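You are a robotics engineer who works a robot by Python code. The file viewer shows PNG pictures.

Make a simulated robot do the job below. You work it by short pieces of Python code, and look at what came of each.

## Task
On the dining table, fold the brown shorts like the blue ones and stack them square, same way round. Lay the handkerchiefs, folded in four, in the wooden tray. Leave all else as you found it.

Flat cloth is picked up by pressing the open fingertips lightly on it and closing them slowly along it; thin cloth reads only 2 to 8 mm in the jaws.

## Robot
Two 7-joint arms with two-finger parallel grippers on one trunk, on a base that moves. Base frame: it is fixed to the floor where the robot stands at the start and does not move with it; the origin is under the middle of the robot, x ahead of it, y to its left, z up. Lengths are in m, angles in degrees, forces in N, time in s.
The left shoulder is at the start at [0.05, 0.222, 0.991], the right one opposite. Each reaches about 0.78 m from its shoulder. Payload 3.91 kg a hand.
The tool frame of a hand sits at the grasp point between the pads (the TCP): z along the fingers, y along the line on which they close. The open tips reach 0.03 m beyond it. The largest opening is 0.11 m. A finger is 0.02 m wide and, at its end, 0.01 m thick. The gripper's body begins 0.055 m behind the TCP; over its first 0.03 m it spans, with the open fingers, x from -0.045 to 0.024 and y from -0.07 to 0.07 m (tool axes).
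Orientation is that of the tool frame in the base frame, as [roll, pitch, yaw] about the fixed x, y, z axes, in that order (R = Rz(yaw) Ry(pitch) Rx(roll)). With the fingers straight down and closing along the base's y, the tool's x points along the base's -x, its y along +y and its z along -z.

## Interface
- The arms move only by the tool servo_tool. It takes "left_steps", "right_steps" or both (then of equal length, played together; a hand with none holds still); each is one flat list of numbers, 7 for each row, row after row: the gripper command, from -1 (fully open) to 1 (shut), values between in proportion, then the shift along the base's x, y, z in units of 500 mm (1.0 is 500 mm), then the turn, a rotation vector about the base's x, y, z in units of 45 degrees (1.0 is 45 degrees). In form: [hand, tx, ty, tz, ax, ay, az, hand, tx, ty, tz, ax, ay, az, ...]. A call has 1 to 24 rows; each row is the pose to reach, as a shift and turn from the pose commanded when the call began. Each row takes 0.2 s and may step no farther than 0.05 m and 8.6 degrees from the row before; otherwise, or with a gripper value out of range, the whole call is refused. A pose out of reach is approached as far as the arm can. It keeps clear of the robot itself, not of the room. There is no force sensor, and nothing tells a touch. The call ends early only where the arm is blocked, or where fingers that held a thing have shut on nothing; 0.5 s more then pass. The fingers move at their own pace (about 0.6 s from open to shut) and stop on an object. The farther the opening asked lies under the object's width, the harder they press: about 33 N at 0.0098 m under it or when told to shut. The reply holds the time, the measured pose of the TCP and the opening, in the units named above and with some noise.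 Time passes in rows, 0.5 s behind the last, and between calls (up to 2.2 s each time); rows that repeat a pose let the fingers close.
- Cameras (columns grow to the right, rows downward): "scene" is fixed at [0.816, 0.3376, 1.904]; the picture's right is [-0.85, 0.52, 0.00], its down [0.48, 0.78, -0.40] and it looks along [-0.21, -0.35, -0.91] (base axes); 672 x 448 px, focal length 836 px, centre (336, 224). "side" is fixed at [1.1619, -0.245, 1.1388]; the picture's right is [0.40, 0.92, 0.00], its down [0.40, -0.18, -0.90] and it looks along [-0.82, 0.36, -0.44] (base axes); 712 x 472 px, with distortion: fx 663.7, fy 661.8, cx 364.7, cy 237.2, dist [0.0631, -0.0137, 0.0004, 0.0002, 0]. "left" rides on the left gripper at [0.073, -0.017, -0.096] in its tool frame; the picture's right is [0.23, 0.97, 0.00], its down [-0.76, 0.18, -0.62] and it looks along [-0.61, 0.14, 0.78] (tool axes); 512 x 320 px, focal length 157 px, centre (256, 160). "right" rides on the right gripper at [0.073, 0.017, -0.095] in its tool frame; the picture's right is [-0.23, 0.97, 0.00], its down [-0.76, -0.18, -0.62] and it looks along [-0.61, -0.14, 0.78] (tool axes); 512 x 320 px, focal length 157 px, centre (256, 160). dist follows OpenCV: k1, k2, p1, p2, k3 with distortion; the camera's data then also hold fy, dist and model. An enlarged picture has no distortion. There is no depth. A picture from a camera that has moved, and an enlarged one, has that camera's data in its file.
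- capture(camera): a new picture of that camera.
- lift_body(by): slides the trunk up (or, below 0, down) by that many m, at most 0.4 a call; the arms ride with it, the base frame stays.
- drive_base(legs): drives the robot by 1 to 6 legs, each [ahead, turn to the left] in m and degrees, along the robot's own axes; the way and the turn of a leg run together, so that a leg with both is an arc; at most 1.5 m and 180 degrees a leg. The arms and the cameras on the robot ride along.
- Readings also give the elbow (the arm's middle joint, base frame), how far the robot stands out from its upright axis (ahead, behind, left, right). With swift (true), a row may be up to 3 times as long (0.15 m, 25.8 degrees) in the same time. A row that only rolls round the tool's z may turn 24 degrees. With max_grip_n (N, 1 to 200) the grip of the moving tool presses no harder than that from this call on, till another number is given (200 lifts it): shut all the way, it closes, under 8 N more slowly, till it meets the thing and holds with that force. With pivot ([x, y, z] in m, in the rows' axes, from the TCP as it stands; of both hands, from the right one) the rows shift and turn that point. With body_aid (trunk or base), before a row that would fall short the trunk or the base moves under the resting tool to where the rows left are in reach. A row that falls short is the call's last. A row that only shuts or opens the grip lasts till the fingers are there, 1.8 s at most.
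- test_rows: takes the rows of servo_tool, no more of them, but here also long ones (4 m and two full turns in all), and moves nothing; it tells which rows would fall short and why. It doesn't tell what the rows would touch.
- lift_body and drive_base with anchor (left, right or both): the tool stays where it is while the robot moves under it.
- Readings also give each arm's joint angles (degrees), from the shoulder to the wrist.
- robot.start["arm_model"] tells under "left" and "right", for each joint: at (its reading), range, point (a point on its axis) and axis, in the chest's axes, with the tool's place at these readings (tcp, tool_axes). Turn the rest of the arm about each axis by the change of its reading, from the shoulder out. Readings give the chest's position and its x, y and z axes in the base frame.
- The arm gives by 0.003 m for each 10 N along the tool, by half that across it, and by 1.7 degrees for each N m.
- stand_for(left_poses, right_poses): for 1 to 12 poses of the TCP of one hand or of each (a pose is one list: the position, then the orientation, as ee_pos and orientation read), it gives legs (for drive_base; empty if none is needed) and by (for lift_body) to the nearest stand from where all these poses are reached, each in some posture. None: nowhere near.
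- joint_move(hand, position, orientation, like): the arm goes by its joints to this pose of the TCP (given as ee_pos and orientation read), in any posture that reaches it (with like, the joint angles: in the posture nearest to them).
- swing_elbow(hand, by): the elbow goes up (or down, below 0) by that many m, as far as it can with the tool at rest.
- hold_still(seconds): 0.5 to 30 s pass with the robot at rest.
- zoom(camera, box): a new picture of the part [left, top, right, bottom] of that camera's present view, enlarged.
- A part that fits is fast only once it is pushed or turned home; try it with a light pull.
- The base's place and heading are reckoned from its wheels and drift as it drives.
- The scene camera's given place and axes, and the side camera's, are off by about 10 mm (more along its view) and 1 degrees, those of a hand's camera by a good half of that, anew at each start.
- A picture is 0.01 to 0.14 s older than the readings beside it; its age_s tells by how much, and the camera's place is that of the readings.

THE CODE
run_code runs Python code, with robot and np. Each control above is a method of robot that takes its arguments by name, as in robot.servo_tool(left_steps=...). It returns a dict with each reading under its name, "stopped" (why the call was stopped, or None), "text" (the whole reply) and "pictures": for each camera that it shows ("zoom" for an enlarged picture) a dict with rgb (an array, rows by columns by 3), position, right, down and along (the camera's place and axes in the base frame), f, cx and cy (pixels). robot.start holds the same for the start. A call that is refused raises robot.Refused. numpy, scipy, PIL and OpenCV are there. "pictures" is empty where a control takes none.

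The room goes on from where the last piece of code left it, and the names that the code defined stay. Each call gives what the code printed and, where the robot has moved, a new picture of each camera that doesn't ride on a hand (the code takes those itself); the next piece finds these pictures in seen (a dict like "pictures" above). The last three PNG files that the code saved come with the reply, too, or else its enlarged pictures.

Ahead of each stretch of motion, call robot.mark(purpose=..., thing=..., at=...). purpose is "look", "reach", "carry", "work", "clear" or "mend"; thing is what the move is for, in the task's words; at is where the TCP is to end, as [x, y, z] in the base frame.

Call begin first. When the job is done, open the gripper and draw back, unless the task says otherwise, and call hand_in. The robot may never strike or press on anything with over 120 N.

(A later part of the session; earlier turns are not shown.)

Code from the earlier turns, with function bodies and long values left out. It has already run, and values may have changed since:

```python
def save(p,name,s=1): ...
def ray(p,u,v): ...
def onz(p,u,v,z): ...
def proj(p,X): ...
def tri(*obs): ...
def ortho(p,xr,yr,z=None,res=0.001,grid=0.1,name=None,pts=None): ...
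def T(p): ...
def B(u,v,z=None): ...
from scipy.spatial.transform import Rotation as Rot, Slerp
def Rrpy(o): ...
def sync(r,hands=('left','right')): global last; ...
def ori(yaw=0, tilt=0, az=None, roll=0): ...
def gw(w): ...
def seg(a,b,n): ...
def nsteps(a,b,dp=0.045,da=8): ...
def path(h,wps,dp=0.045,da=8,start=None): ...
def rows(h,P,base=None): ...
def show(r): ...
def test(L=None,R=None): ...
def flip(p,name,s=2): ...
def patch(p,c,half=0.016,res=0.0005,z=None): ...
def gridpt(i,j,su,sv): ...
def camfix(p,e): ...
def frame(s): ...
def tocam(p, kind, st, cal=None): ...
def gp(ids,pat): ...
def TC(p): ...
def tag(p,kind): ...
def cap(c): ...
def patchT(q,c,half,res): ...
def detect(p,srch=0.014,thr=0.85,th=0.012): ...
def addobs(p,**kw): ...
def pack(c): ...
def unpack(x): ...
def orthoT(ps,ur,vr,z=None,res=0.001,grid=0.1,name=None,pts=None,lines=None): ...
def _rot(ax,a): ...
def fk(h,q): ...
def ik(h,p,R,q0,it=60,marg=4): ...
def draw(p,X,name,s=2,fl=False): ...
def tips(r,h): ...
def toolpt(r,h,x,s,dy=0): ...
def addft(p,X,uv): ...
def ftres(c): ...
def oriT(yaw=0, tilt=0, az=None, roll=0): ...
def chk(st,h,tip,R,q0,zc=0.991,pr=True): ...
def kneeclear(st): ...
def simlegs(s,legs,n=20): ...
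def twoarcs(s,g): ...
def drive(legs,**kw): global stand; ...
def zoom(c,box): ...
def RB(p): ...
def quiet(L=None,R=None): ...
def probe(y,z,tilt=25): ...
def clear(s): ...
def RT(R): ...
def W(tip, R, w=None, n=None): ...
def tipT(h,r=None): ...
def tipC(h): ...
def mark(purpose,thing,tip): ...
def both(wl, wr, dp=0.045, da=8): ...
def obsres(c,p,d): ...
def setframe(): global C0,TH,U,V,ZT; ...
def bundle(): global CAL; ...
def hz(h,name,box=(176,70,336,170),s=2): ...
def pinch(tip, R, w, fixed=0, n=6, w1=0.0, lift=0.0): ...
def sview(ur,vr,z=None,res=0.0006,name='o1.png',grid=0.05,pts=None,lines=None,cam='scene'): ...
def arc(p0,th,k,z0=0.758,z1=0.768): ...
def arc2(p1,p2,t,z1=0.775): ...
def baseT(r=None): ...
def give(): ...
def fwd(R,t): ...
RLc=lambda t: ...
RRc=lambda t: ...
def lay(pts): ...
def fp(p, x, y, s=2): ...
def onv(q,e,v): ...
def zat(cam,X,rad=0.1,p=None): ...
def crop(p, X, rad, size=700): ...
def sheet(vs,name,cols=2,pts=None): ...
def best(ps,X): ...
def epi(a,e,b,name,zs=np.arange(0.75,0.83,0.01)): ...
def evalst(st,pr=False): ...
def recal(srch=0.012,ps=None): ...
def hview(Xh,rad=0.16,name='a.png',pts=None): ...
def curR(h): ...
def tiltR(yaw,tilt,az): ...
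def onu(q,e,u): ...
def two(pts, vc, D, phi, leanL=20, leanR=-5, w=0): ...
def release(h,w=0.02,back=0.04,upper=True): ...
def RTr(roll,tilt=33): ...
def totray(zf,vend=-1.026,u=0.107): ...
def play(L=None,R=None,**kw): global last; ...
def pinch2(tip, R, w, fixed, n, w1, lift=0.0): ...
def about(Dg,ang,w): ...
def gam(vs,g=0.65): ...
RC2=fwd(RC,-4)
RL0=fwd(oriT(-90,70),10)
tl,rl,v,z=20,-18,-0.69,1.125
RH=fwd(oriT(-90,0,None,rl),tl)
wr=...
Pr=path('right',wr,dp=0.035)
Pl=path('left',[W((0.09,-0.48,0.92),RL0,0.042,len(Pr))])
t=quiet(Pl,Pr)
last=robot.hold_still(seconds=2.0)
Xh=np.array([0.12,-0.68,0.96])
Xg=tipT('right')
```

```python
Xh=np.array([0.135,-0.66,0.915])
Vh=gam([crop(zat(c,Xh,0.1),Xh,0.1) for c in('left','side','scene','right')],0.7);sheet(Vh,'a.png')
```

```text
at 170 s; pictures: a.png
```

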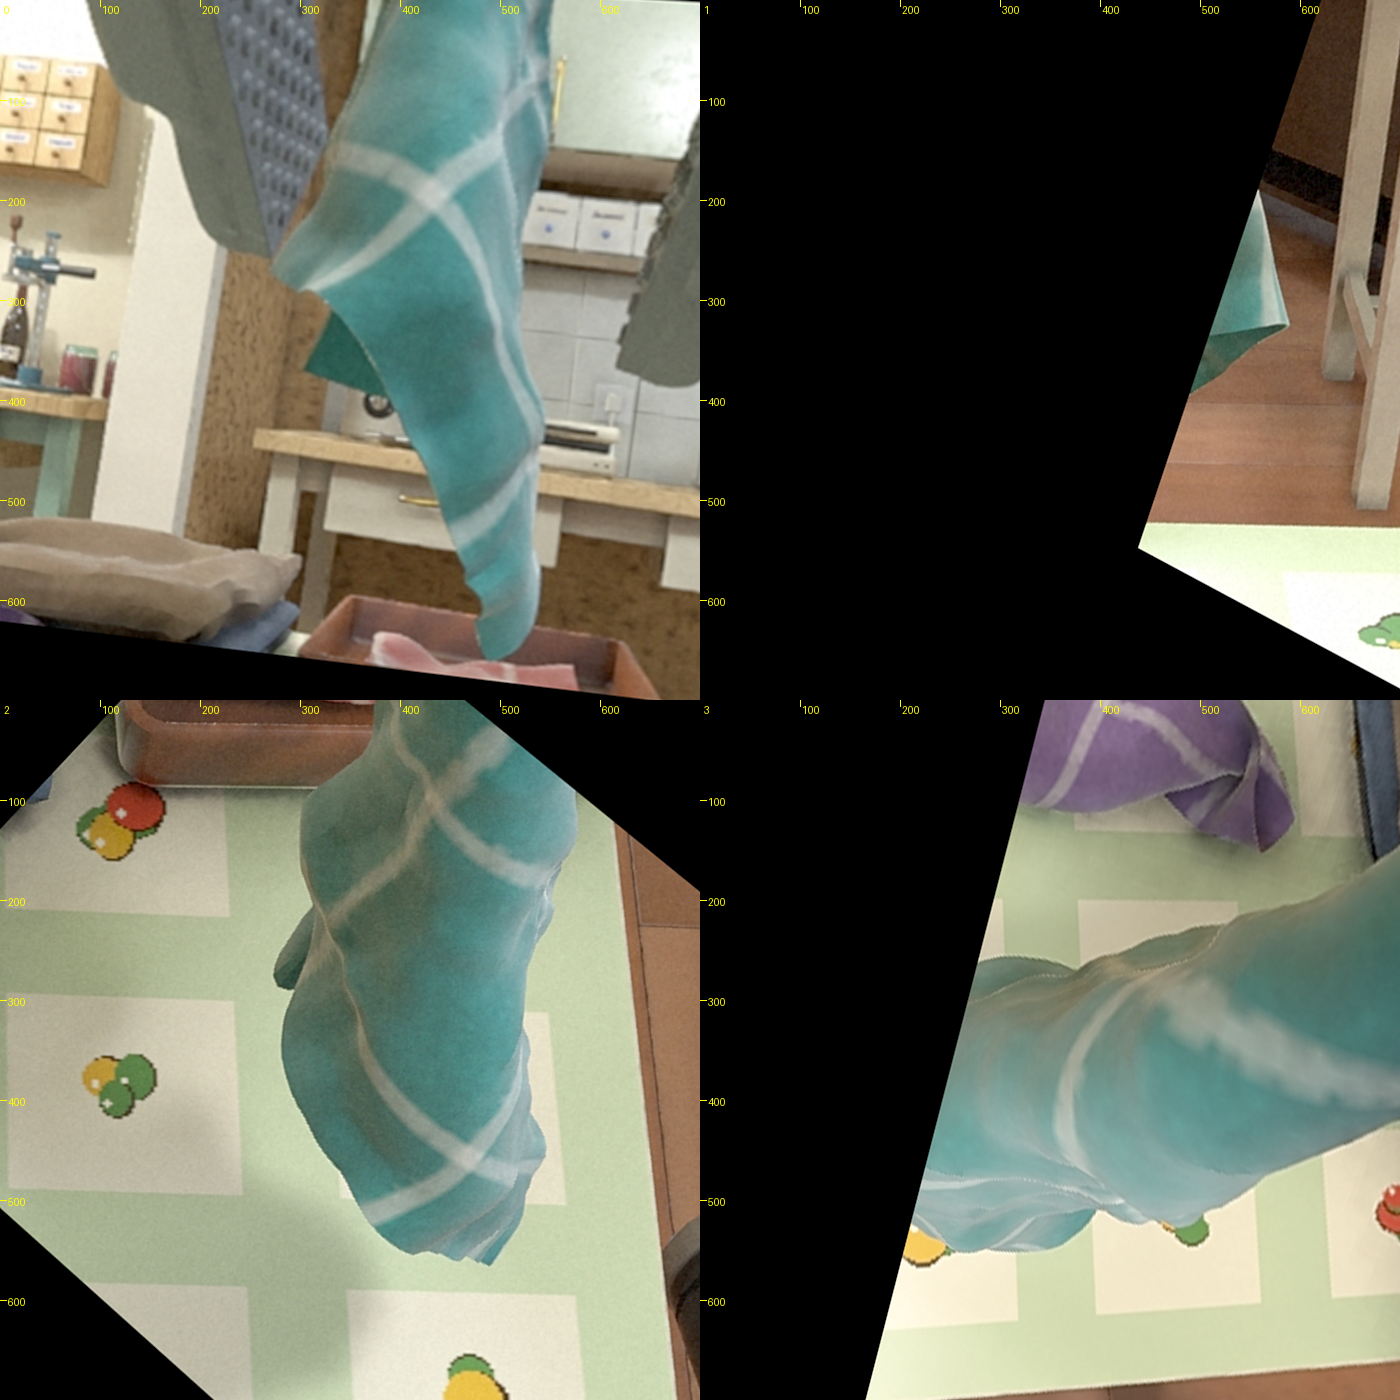

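```python
print('fold tip',tri((Vh[0],305,290),(Vh[1],588,325),(Vh[2],375,522)))
print('tip272',tri((Vh[0],272,270),(Vh[2],283,350)))
print('dark',tri((Vh[0],305,370),(Vh[2],280,285)))
print('bottom',tri((Vh[0],495,658),(Vh[2],490,565)))
print('cross',tri((Vh[0],428,192),(Vh[2],470,460)))
print(last['right_joint angles'],last['left_joint angles'])
for yaw,tl,rl,v in [(-20,20,0,-0.63),(-10,20,0,-0.63),(0,20,0,-0.63),(-20,15,5,-0.61),(0,15,5,-0.61)]:
    Rn=fwd(oriT(yaw,0,None,rl),tl)
    Pr=path('right',[W((0.11,v,1.135),Rn,0)])
    print(yaw,tl,rl,v,len(Pr),quiet(R=Pr)); chk(baseT(),'right',(0.11,v,1.135),Rn,np.array(last['right_joint angles']))
```

```text
fold tip (array([ 0.1346, -0.5946,  0.9249]), [0.0015032100308526868, 0.0015161598092703738, 0.002453219900827234])
tip272 (array([ 0.1576, -0.6469,  0.9335]), [0.0001780031644747327, 0.000178003164474861])
dark (array([ 0.153 , -0.6862,  0.9083]), [0.00012579847891333216, 0.00012579847891335382])
bottom (array([ 0.0826, -0.6336,  0.8415]), [0.0005693171072839909, 0.0005693171072839199])
cross (array([ 0.1111, -0.6015,  0.9512]), [0.0005101473959718307, 0.0005101473959718389])
[142.6, -18.1, -118.7, 33.4, -54.7, 115.0, -35.9] [72.4, 57.6, -61.2, 73.9, 147.0, -89.2, -89.4]
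-20 20 0 -0.63 9 every row is in reach
right [ 0.11  -0.63   1.135] err 0.0001 [ 141.  -16. -105.   34.  -57.  106. -100.] elbow [-0.08 -0.86  1.21] wrist [ 0.03 -0.63  1.34] ext 0.572
-10 20 0 -0.63 11 every row is in reach
right [ 0.11  -0.63   1.135] err 0.0001 [ 141.  -16. -104.   34.  -58.  106. -110.] elbow [-0.08 -0.86  1.21] wrist [ 0.03 -0.63  1.34] ext 0.572
0 20 0 -0.63 12 every row is in reach
right [ 0.11  -0.63   1.135] err 0.0002 [ 141.  -16. -103.   34.  -59.  106. -119.] elbow [-0.07 -0.86  1.21] wrist [ 0.03 -0.63  1.34] ext 0.572
-20 15 5 -0.61 10 right hand would fall short: row 10 (row 10: the arm would meet the robot's body; short by 0.006 m and 6.0 degrees; the last pose is in reach with the trunk moved by 0.1 m; with body_aid the robot looks for a place from which the rows are in reach)
right [ 0.11  -0.61   1.135] err 0.0028 [ 135.  -19.  -90.   24.  -68.  109. -101.] elbow [-0.07 -0.84  1.19] wrist [ 0.05 -0.63  1.35] ext 0.581
0 15 5 -0.61 12 right hand would fall short: row 12 (row 12: the arm would meet the robot's body; short by 0.004 m and 5.0 degrees; the last pose is in reach with the trunk moved by 0.1 m; with body_aid the robot looks for a place from which the rows are in reach)
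right [ 0.11  -0.61   1.135] err 0.0028 [ 135.  -19.  -90.   24.  -68.  109. -121.] elbow [-0.07 -0.84  1.19] wrist [ 0.05 -0.63  1.35] ext 0.581
at 170 s; pictures: scene, side
```

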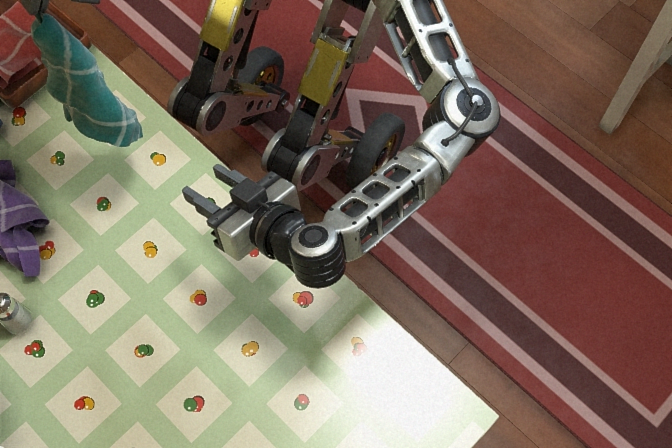

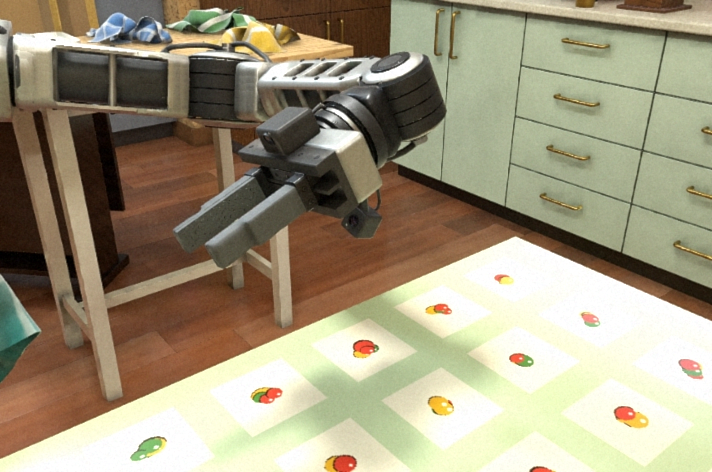

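```python
def ease(n): 
    s=np.arange(1,n+1)/n
    a=0.2
    f=np.where(s<a,s*s/(2*a),np.where(s>1-a,(1-a)-(1-s)**2/(2*a),s-a/2))
    return f/(1-a)
def spin(h,ang,tip1,n):
    t0=tipC(h);R0=curR(h)
    return [W(t0+(np.array(tip1)-t0)*s,Rot.from_euler('z',ang*s,degrees=True)*R0,0,1) for s in ease(n)]
for tp in [(0.16,-0.61,1.135),(0.15,-0.62,1.135),(0.14,-0.63,1.135)]:
    Pr=path('right',spin('right',120,tp,18));t=quiet(R=Pr);print(tp,t)
    if t.startswith('every'):break
```

```text
(0.16, -0.61, 1.135) every row is in reach
at 170 s; pictures: scene, side
```

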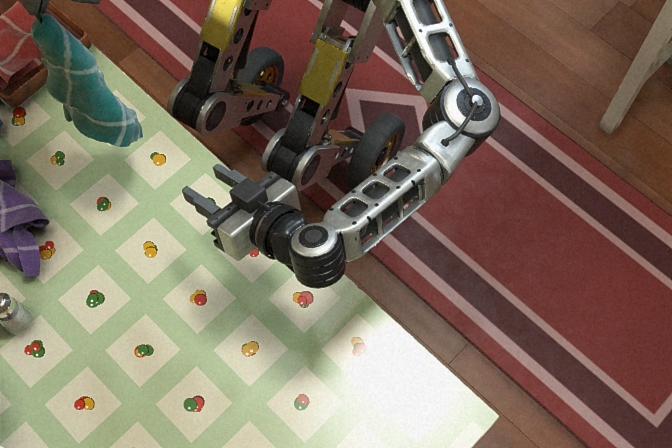

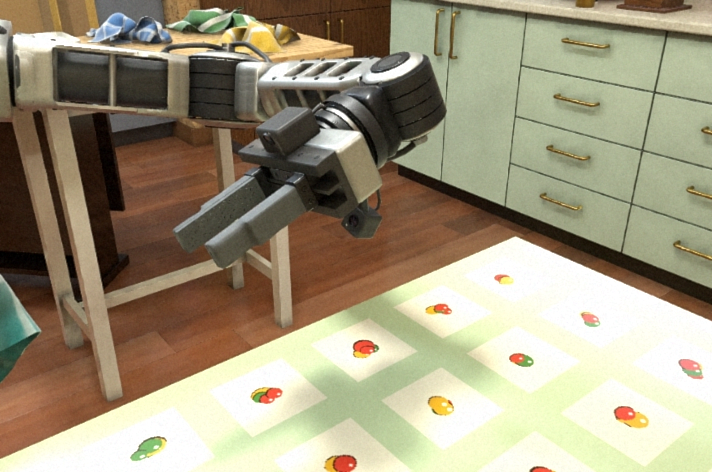

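```python
mark('work','teal handkerchief',tp)
RL1=fwd(oriT(-90,82),0)
Pl=path('left',[W((0.10,-0.50,0.935),RL1,0.036,len(Pr))])
t=quiet(Pl,Pr);print(t)
if t.startswith('every'):
    play(Pl,Pr)
    Xh=np.array([0.11,-0.6,0.95]);Vh=gam([crop(zat(c,Xh,0.13),Xh,0.13) for c in('left','side','scene','right')],0.75);sheet(Vh,'a.png')
```

```text
every row is in reach
t 173.7 stop None | L [ 0.1002 -0.4703  0.9393] 0.0368 | R [ 0.157  -0.6227  1.1613] 0.0019 | chest z 0.9905
at 174 s; pictures: scene, side, a.png
```

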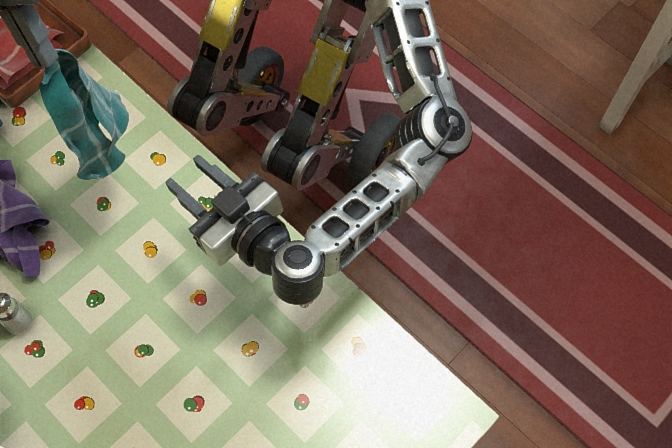

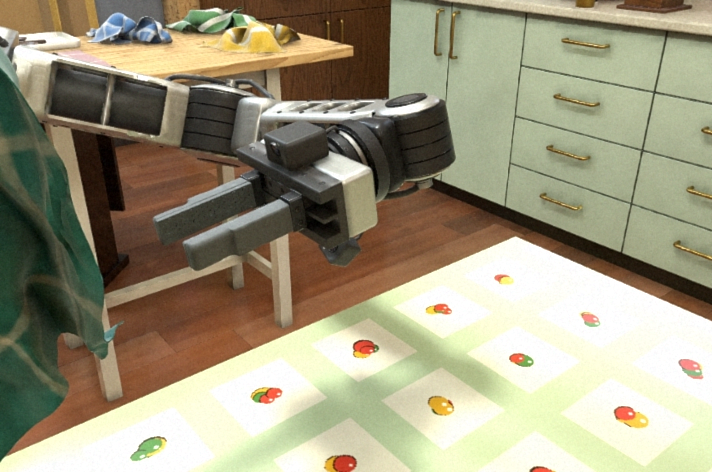

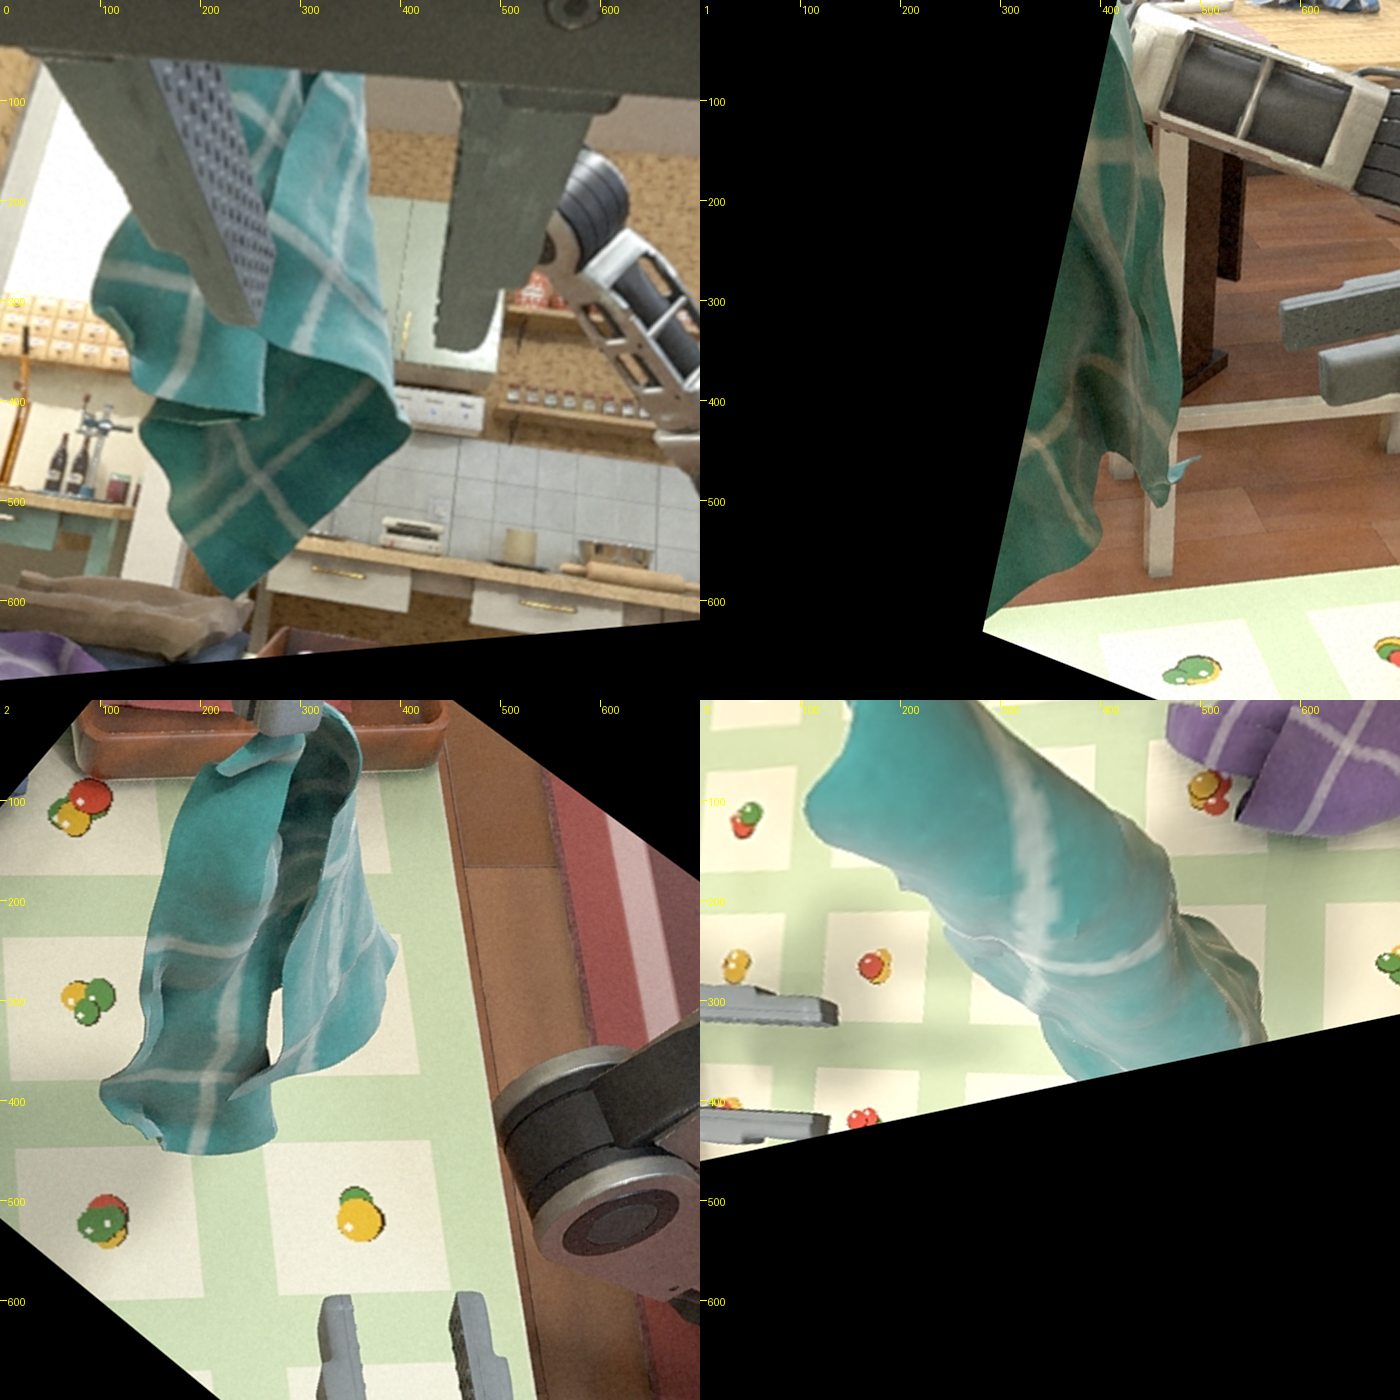

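```python
print('Q',tri((Vh[2],228,398),(Vh[1],500,457)))
Xh=np.array([0.135,-0.585,0.935]);Vh=gam([crop(zat(c,Xh,0.08),Xh,0.08) for c in('left','side','scene')],0.75);sheet(Vh,'a.png')
```

```text
Q (array([ 0.1654, -0.5691,  0.9444]), [0.014533163378248838, 0.014533163378248868])
at 174 s; pictures: a.png
```

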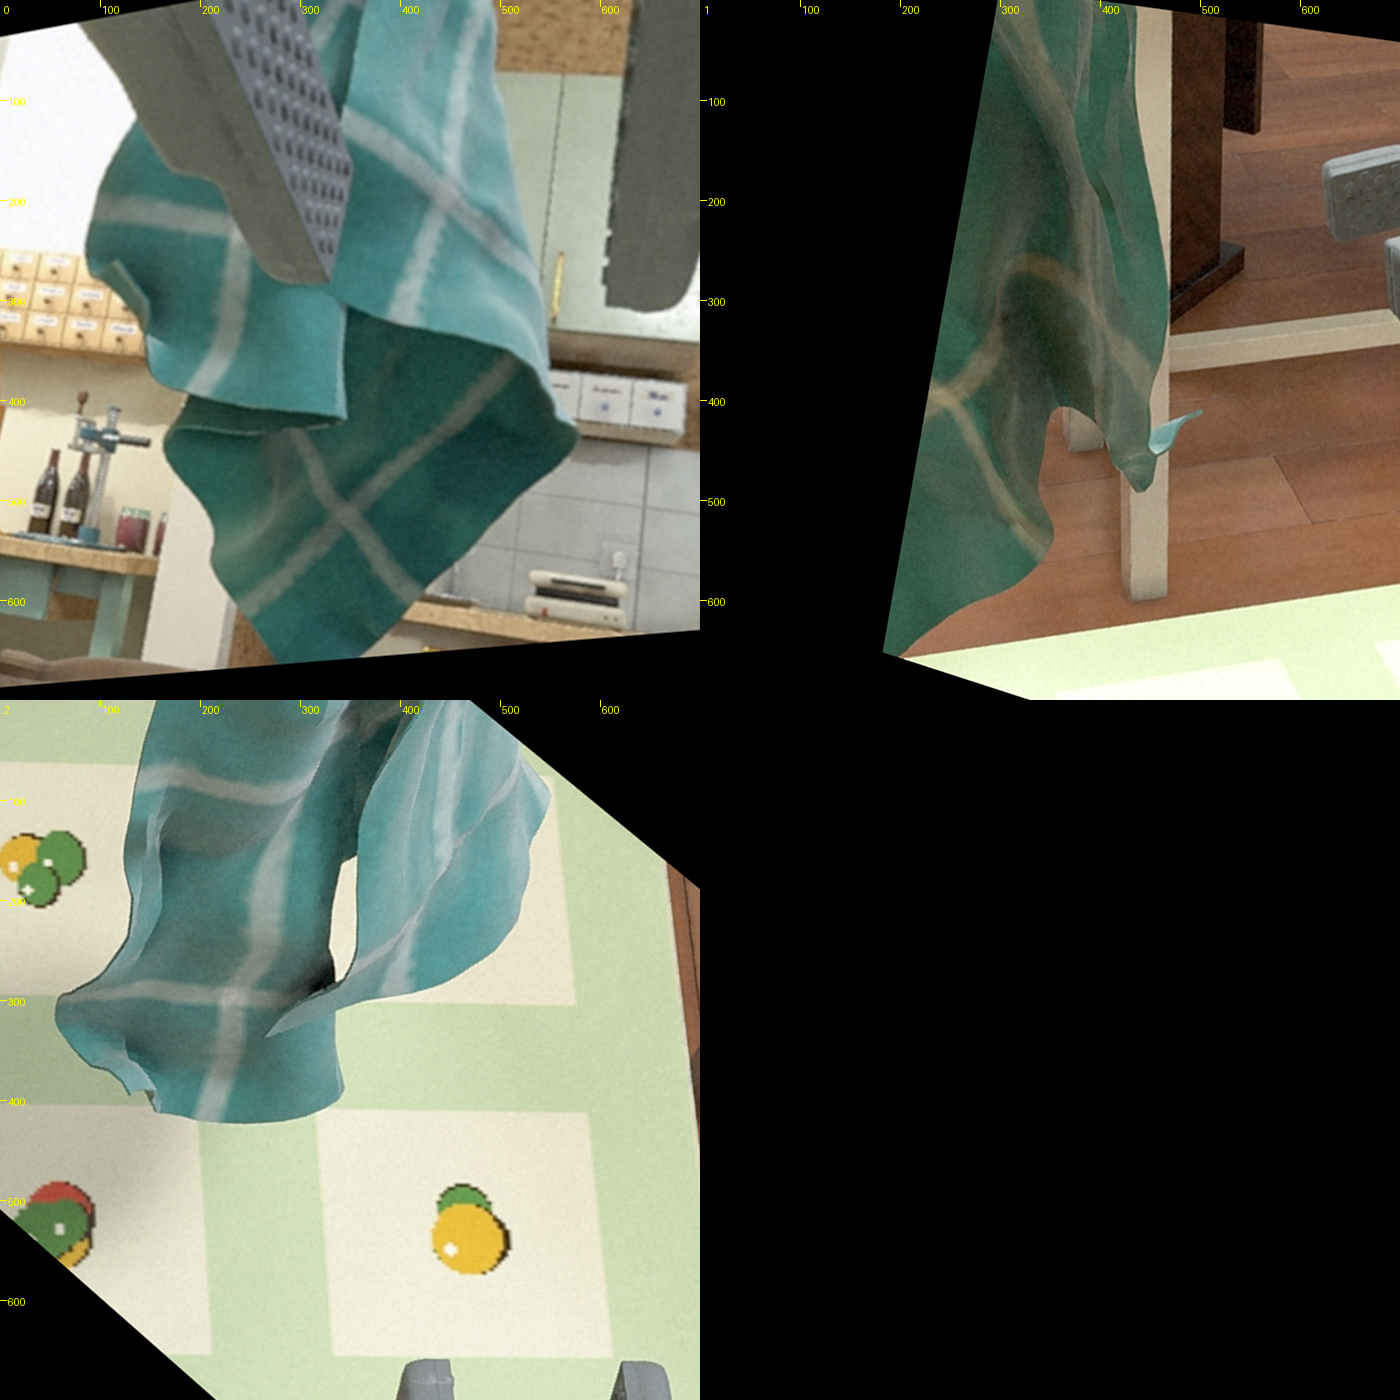

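```python
print('N',tri((Vh[0],108,260),(Vh[1],502,412),(Vh[2],130,395)))
print('N stripe bottom',tri((Vh[0],205,390),(Vh[2],212,420)))
print('N cross',tri((Vh[0],232,220),(Vh[2],232,298)))
print('N stripe side',tri((Vh[0],92,205),(Vh[2],60,298)))
print('N fold bottom',tri((Vh[0],345,415),(Vh[2],343,392)))
print('N low',tri((Vh[0],152,370),(Vh[2],158,410)))
print('Q stripe bottom',tri((Vh[0],402,320),(Vh[2],395,290)))
print('Q cross',tri((Vh[0],450,195),(Vh[2],412,212)))
print('Q stripe side',tri((Vh[0],345,125),(Vh[2],335,290)))
for z in(0.93,0.94,0.95,0.96):
    x=onz(Vh[2],265,337,z);print(x,proj(Vh[0],x)[0][:2],proj(Vh[1],x)[0][:2])
print(tipT('right'),tipT('left'))
```

```text
N (array([ 0.188 , -0.5647,  0.9462]), [0.0007920918481305886, 0.0007963402399854858, 0.0007588337944419983])
N stripe bottom (array([ 0.1648, -0.5749,  0.9202]), [0.0007607226017968262, 0.0007607226017967219])
N cross (array([ 0.1666, -0.581 ,  0.9628]), [0.0006019119876179354, 0.0006019119876180044])
N stripe side (array([ 0.204 , -0.5803,  0.9634]), [0.0005916749848906205, 0.0005916749848906165])
N fold bottom (array([ 0.134 , -0.5831,  0.9196]), [0.0005010593340134517, 0.0005010593340134503])
N low (array([ 0.1779, -0.5752,  0.9235]), [0.00042303645375782434, 0.0004230364537577986])
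Q stripe bottom (array([ 0.1257, -0.5947,  0.9457]), [0.0001182584890318925, 0.00011825848903204009])
Q cross (array([ 0.1226, -0.5964,  0.9777]), [0.004059717440451703, 0.004059717440451712])
Q stripe side (array([ 0.1438, -0.572 ,  0.9836]), [0.0027947567297565293, 0.002794756729756557])
[ 0.1536 -0.591   0.93  ] [275.6825 368.5361] [340.5655 413.1983]
[ 0.1553 -0.585   0.94  ] [268.8805 320.7404] [367.6952 374.3721]
[ 0.157 -0.579  0.95 ] [261.888  271.6058] [395.5779 334.4682]
[ 0.1587 -0.573   0.96  ] [254.6968 221.0751] [424.2455 293.4409]
[ 0.1601 -0.6095  1.1345] [ 0.1001 -0.5     0.9351]
at 174 s; pictures: none, as the robot has not moved
```

```python
R0=curR('right');print(R0.as_matrix().round(2),last['right_joint angles'])
ax=np.array([np.cos(np.radians(30)),np.sin(np.radians(30)),0])
def swingto(h,R1,tip1,n,w=0):
    t0=tipC(h);R0=curR(h);rv=(R1*R0.inv()).as_rotvec()
    return [W(t0+(np.array(tip1)-t0)*s,Rot.from_rotvec(rv*s)*R0,w,1) for s in ease(n)]
for a,dz in[(45,0),(45,-15),(35,-15)]:
    R1=Rot.from_euler('z',dz,degrees=True)*Rot.from_rotvec(ax*np.radians(a))*R0
    Pr=path('right',swingto('right',R1,(0.14,-0.61,1.135),9));print(a,dz,R1.apply([0,0,1]),quiet(R=Pr))
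    chk(baseT(),'right',(0.14,-0.61,1.135),R1,np.array(last['right_joint angles']))
```

```text
[[-0.88 -0.47  0.1 ]
 [-0.38  0.81  0.44]
 [-0.29  0.34 -0.89]] [128.6, -7.8, -88.6, 26.4, -56.4, 96.6, -150.0]
45 0 [-0.1634  0.901  -0.4019] every row is in reach
right [ 0.14  -0.61   1.135] err 0.0003 [ 109.   21.  -74.   69.  -43.   62. -135.] elbow [ 0.05 -1.03  1.09] wrist [ 0.18 -0.81  1.22] ext 0.505
45 -15 [ 0.0754  0.9126 -0.4019] every row is in reach
right [ 0.14  -0.61   1.135] err 0.0000 [ 116.   27.  -82.   84.  -54.   46. -113.] elbow [ 0.03 -1.06  1.11] wrist [ 0.12 -0.81  1.22] ext 0.463
35 -15 [ 0.0969  0.8325 -0.5455] every row is in reach
right [ 0.14  -0.61   1.135] err 0.0000 [ 121.   23.  -84.   77.  -54.   57. -114.] elbow [ 0.02 -1.04  1.14] wrist [ 0.12 -0.79  1.26] ext 0.483
at 174 s; pictures: scene, side
```

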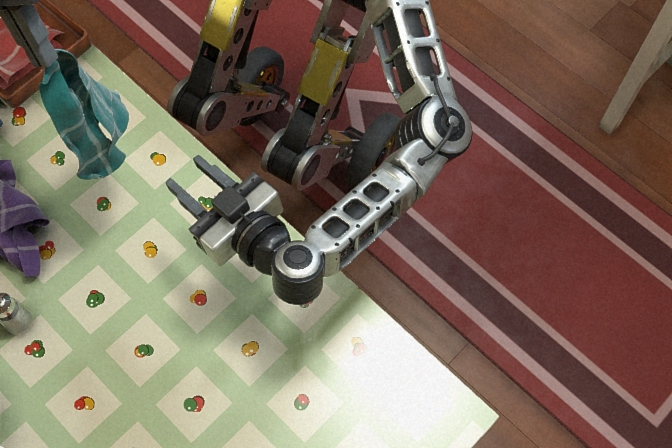

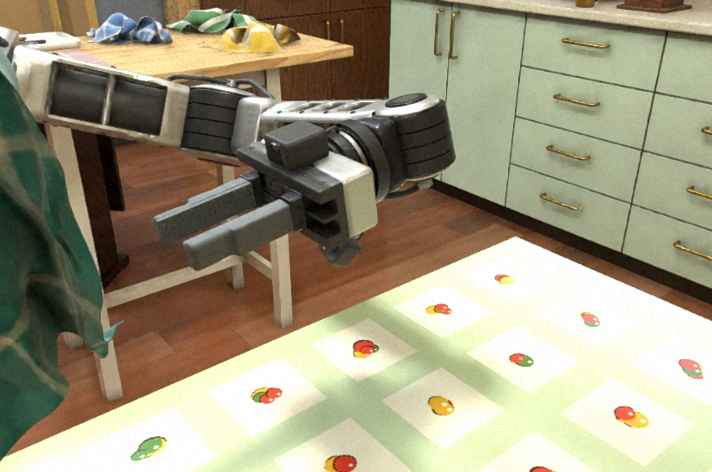

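```python
R1=Rot.from_rotvec(ax*np.radians(45))*R0
Pr=path('right',swingto('right',R1,(0.14,-0.625,1.135),9))
mark('work','teal handkerchief',(0.14,-0.625,1.135))
play(R=Pr)
Xh=np.array([0.12,-0.6,0.98]);Vh=gam([crop(zat(c,Xh,0.17),Xh,0.17) for c in('left','side','scene','right')],0.75);sheet(Vh,'a.png')
```

```text
t 176.2 stop None | L [ 0.1003 -0.4701  0.9395] 0.0368 | R [ 0.1451 -0.6522  1.147 ] 0.0018 | chest z 0.9906
at 176 s; pictures: scene, side, a.png
```

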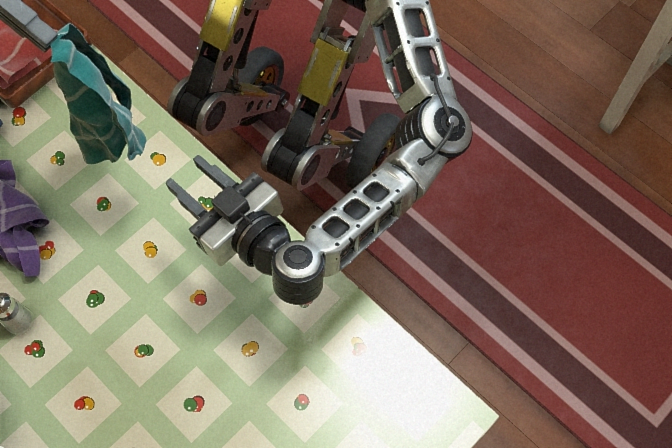

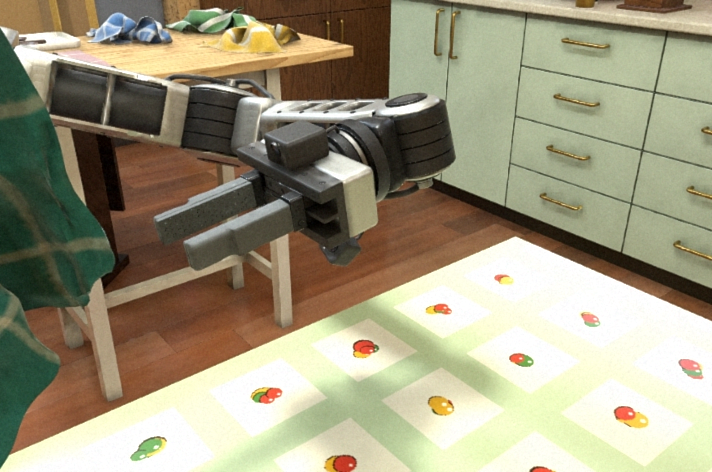

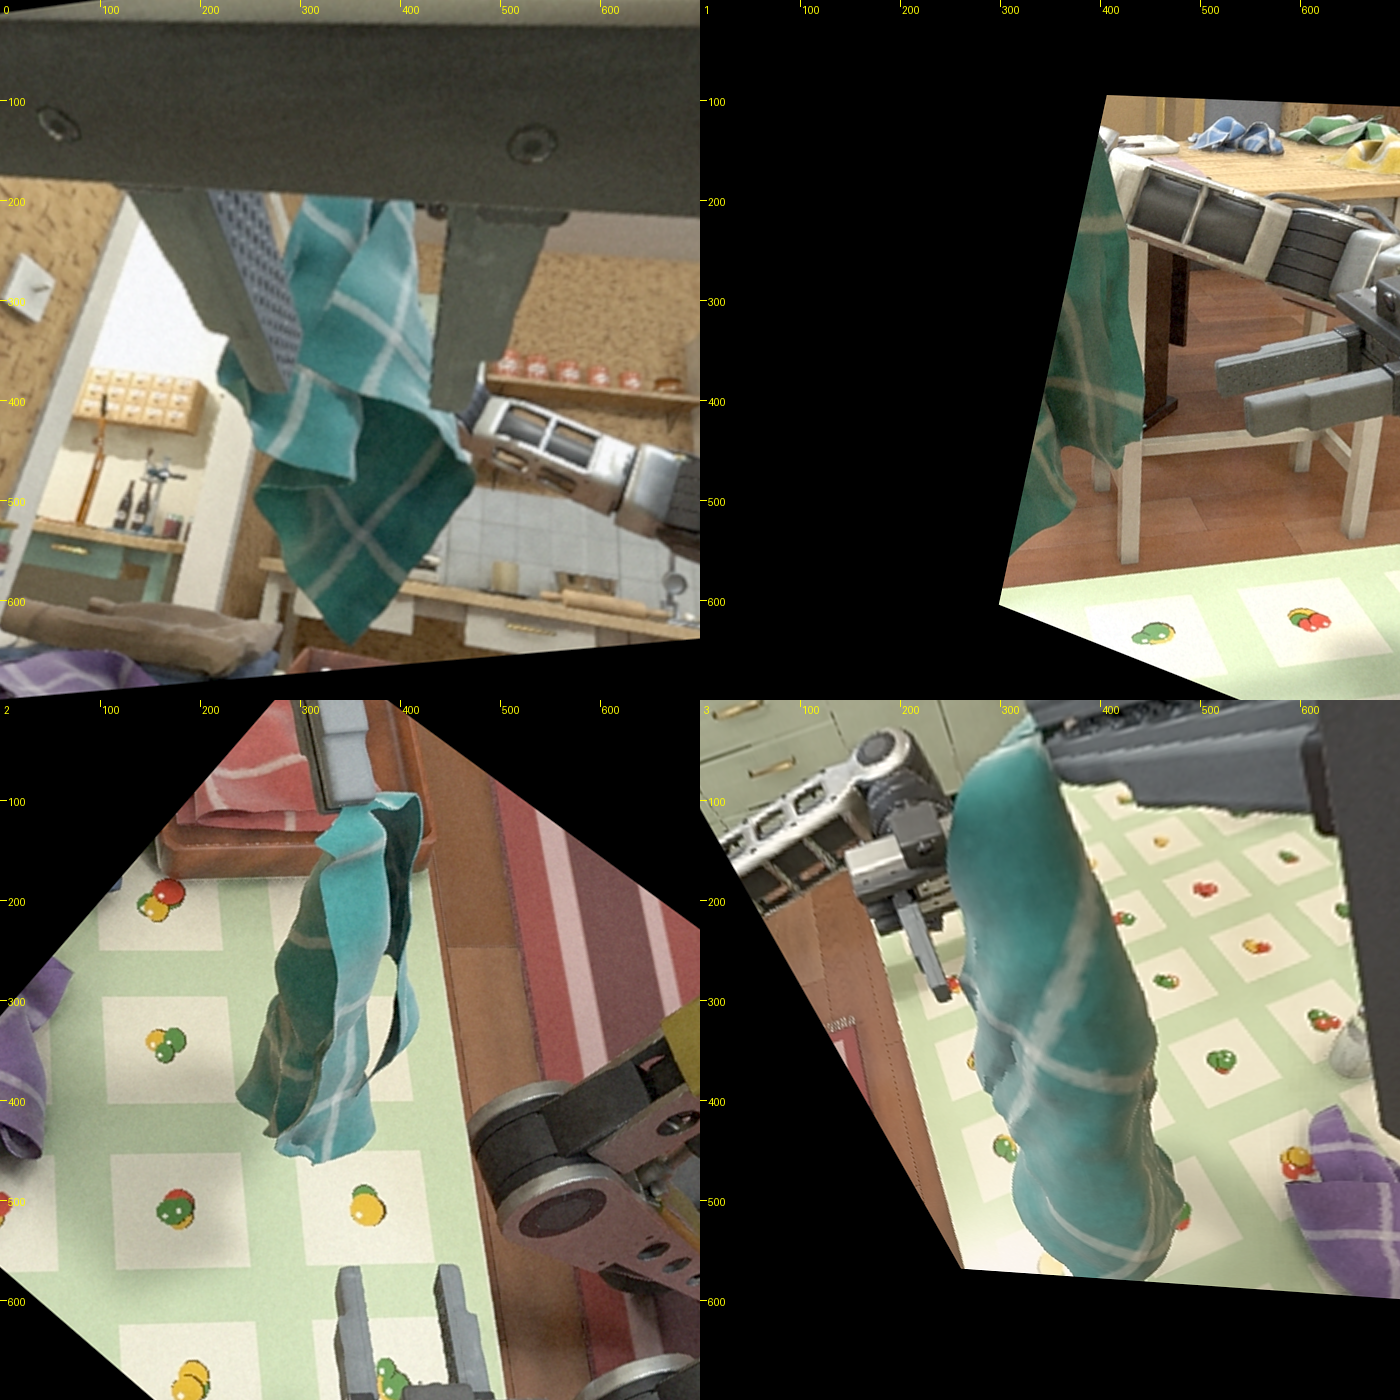

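```python
last=robot.hold_still(seconds=1.5)
Xh=np.array([0.13,-0.6,0.96]);Vh=gam([crop(zat(c,Xh,0.12),Xh,0.12) for c in('left','side','scene','right')],0.75);sheet(Vh,'a.png')
```

```text
at 180 s; pictures: scene, side, a.png
```

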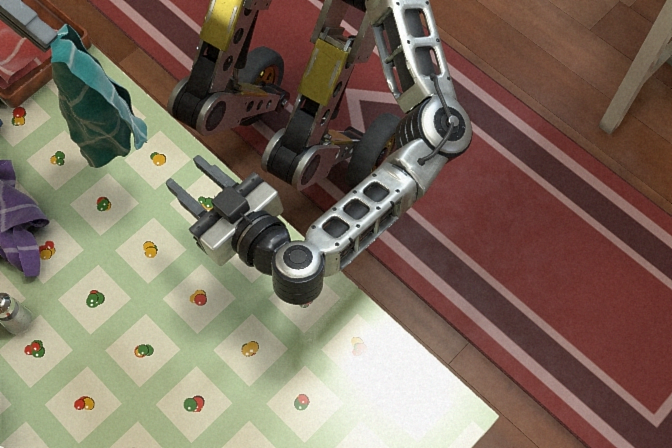

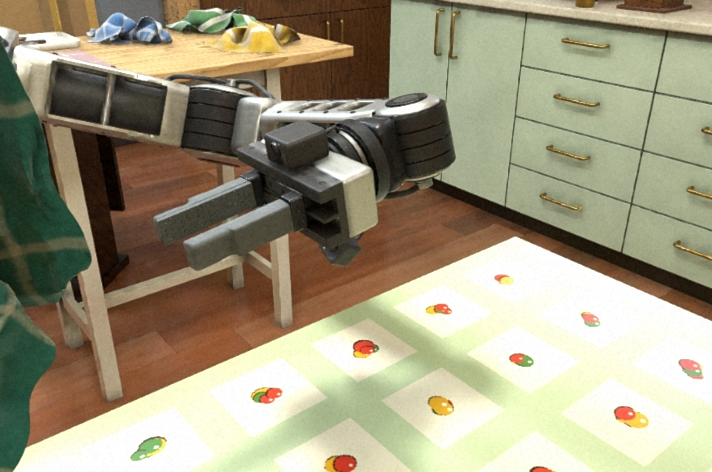

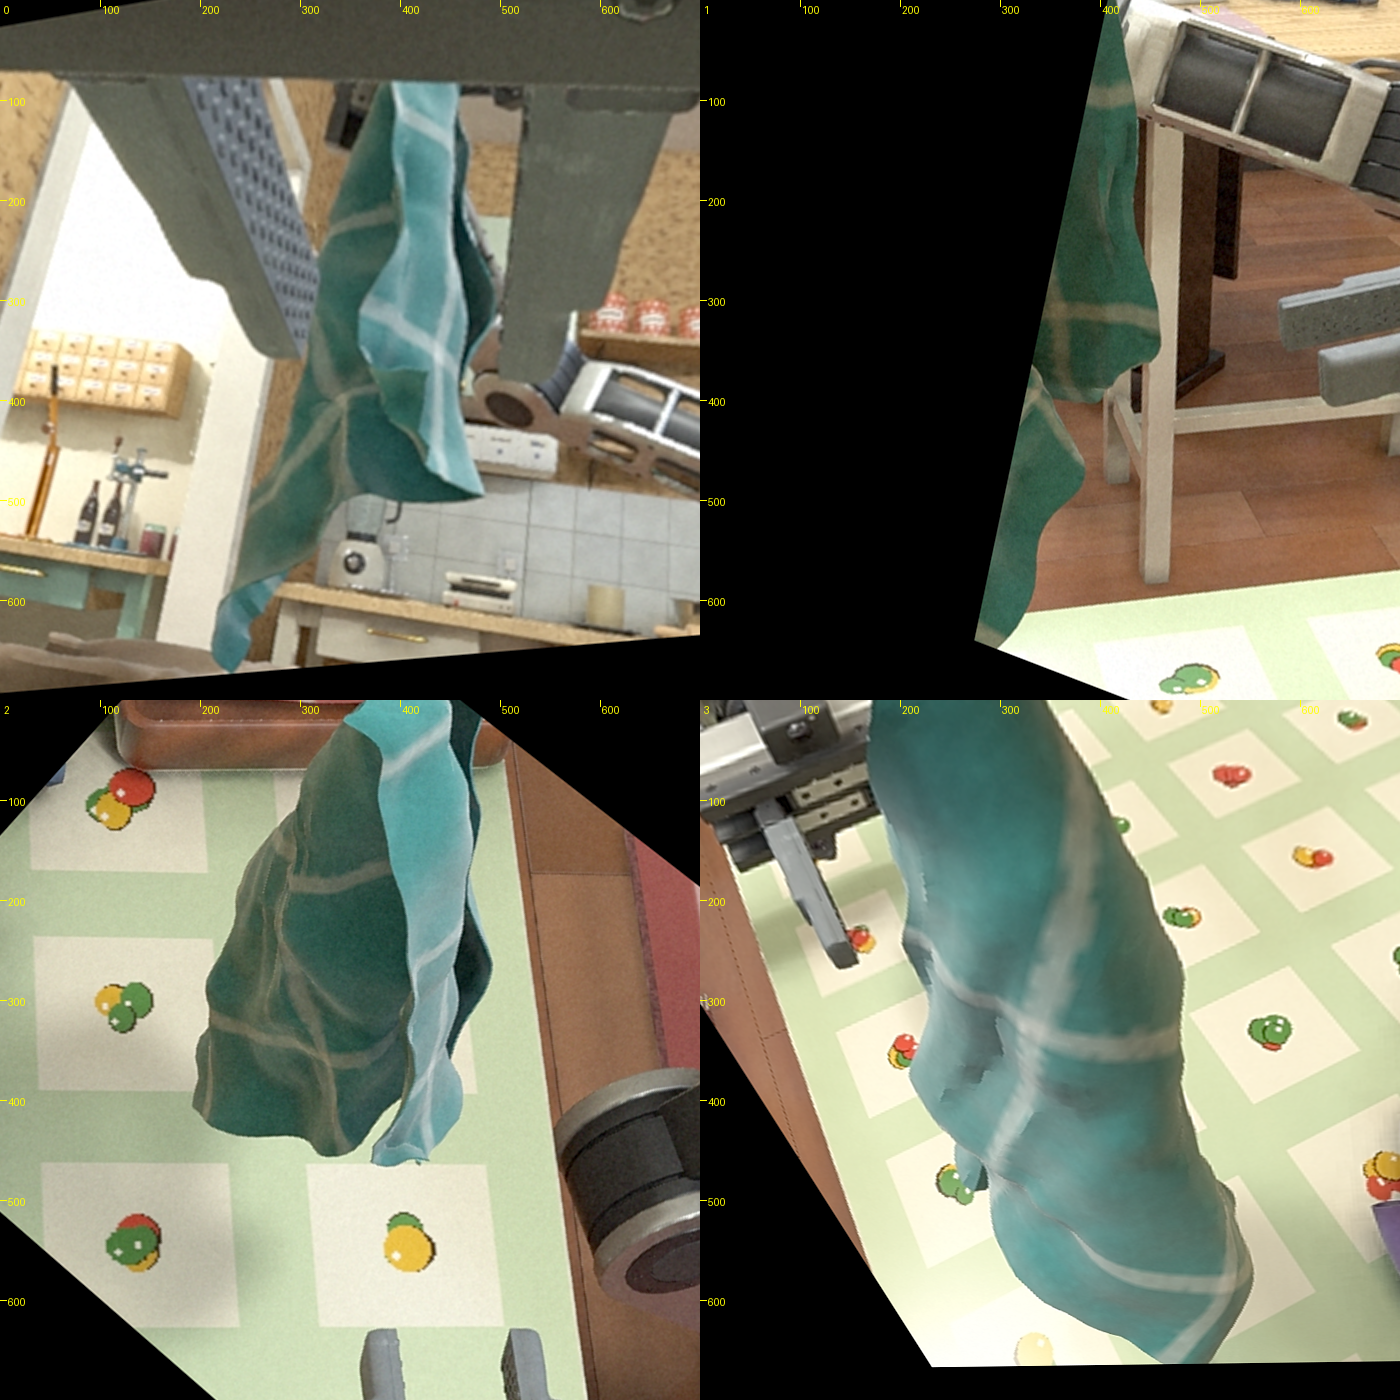

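```python
Xh=np.array([0.11,-0.585,0.945]);Vh=gam([crop(zat(c,Xh,0.06),Xh,0.06) for c in('left','side','scene','right')],0.75);sheet(Vh,'a.png')
```

```text
at 182 s; pictures: a.png
```

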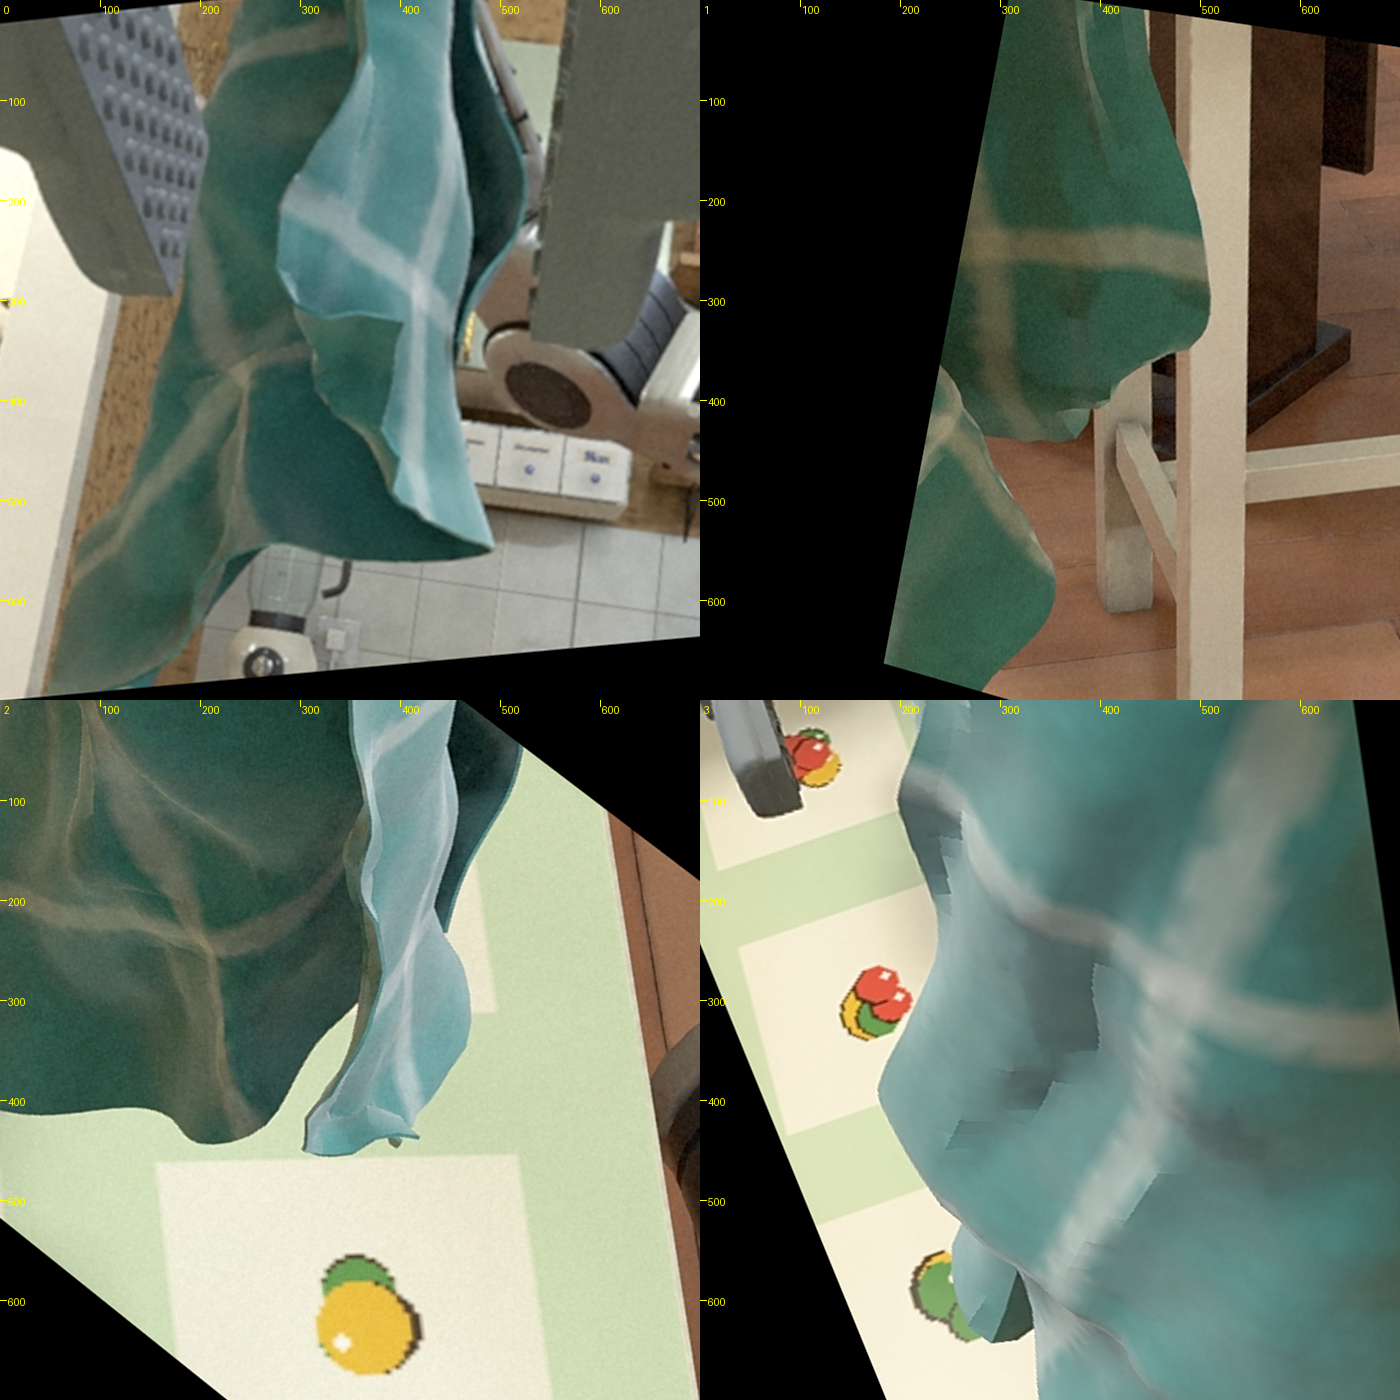

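```python
G={}
G['tip']=tri((Vh[0],402,320),(Vh[2],420,437))
G['up']=tri((Vh[0],288,290),(Vh[2],305,450),(Vh[1],503,335))
G['lo']=tri((Vh[0],385,465),(Vh[2],395,445))
G['side stripe']=tri((Vh[0],283,200),(Vh[1],508,268))
G['cross']=tri((Vh[0],420,285),(Vh[1],297,247),(Vh[2],385,322))
G['bot stripe']=tri((Vh[0],420,512),(Vh[2],408,405))
G['fold bottom']=tri((Vh[0],492,548),(Vh[2],468,335))
G['Qtip']=tri((Vh[0],461,352),(Vh[2],443,232))
G['Qbulge']=tri((Vh[0],526,190),(Vh[2],520,65))
for k,v in G.items():print(k,v[0],np.round(v[1],4))
Xh=G['tip'][0]+[0.008,0,0];Vz=gam([crop(zat(c,Xh,0.03),Xh,0.03) for c in('left','side','scene','right')],0.75);sheet(Vz,'a.png')
```

```text
tip [ 0.1003 -0.5667  0.9462] [0.0002 0.0002]
up [ 0.1196 -0.562   0.9487] [0.0018 0.0016 0.0018]
lo [ 0.1003 -0.5777  0.9248] [0.0004 0.0004]
side stripe [ 0.121 -0.56   0.962] [0.0006 0.0006]
cross [ 0.1019 -0.5881  0.9584] [0.0021 0.0049 0.0062]
bot stripe [ 0.095  -0.589   0.9195] [0.0004 0.0004]
fold bottom [ 0.082  -0.6045  0.9172] [0.0003 0.0003]
Qtip [ 0.0922 -0.6041  0.9522] [0.0004 0.0004]
Qbulge [ 0.0839 -0.6137  0.9894] [0.0003 0.0003]
at 182 s; pictures: a.png
```

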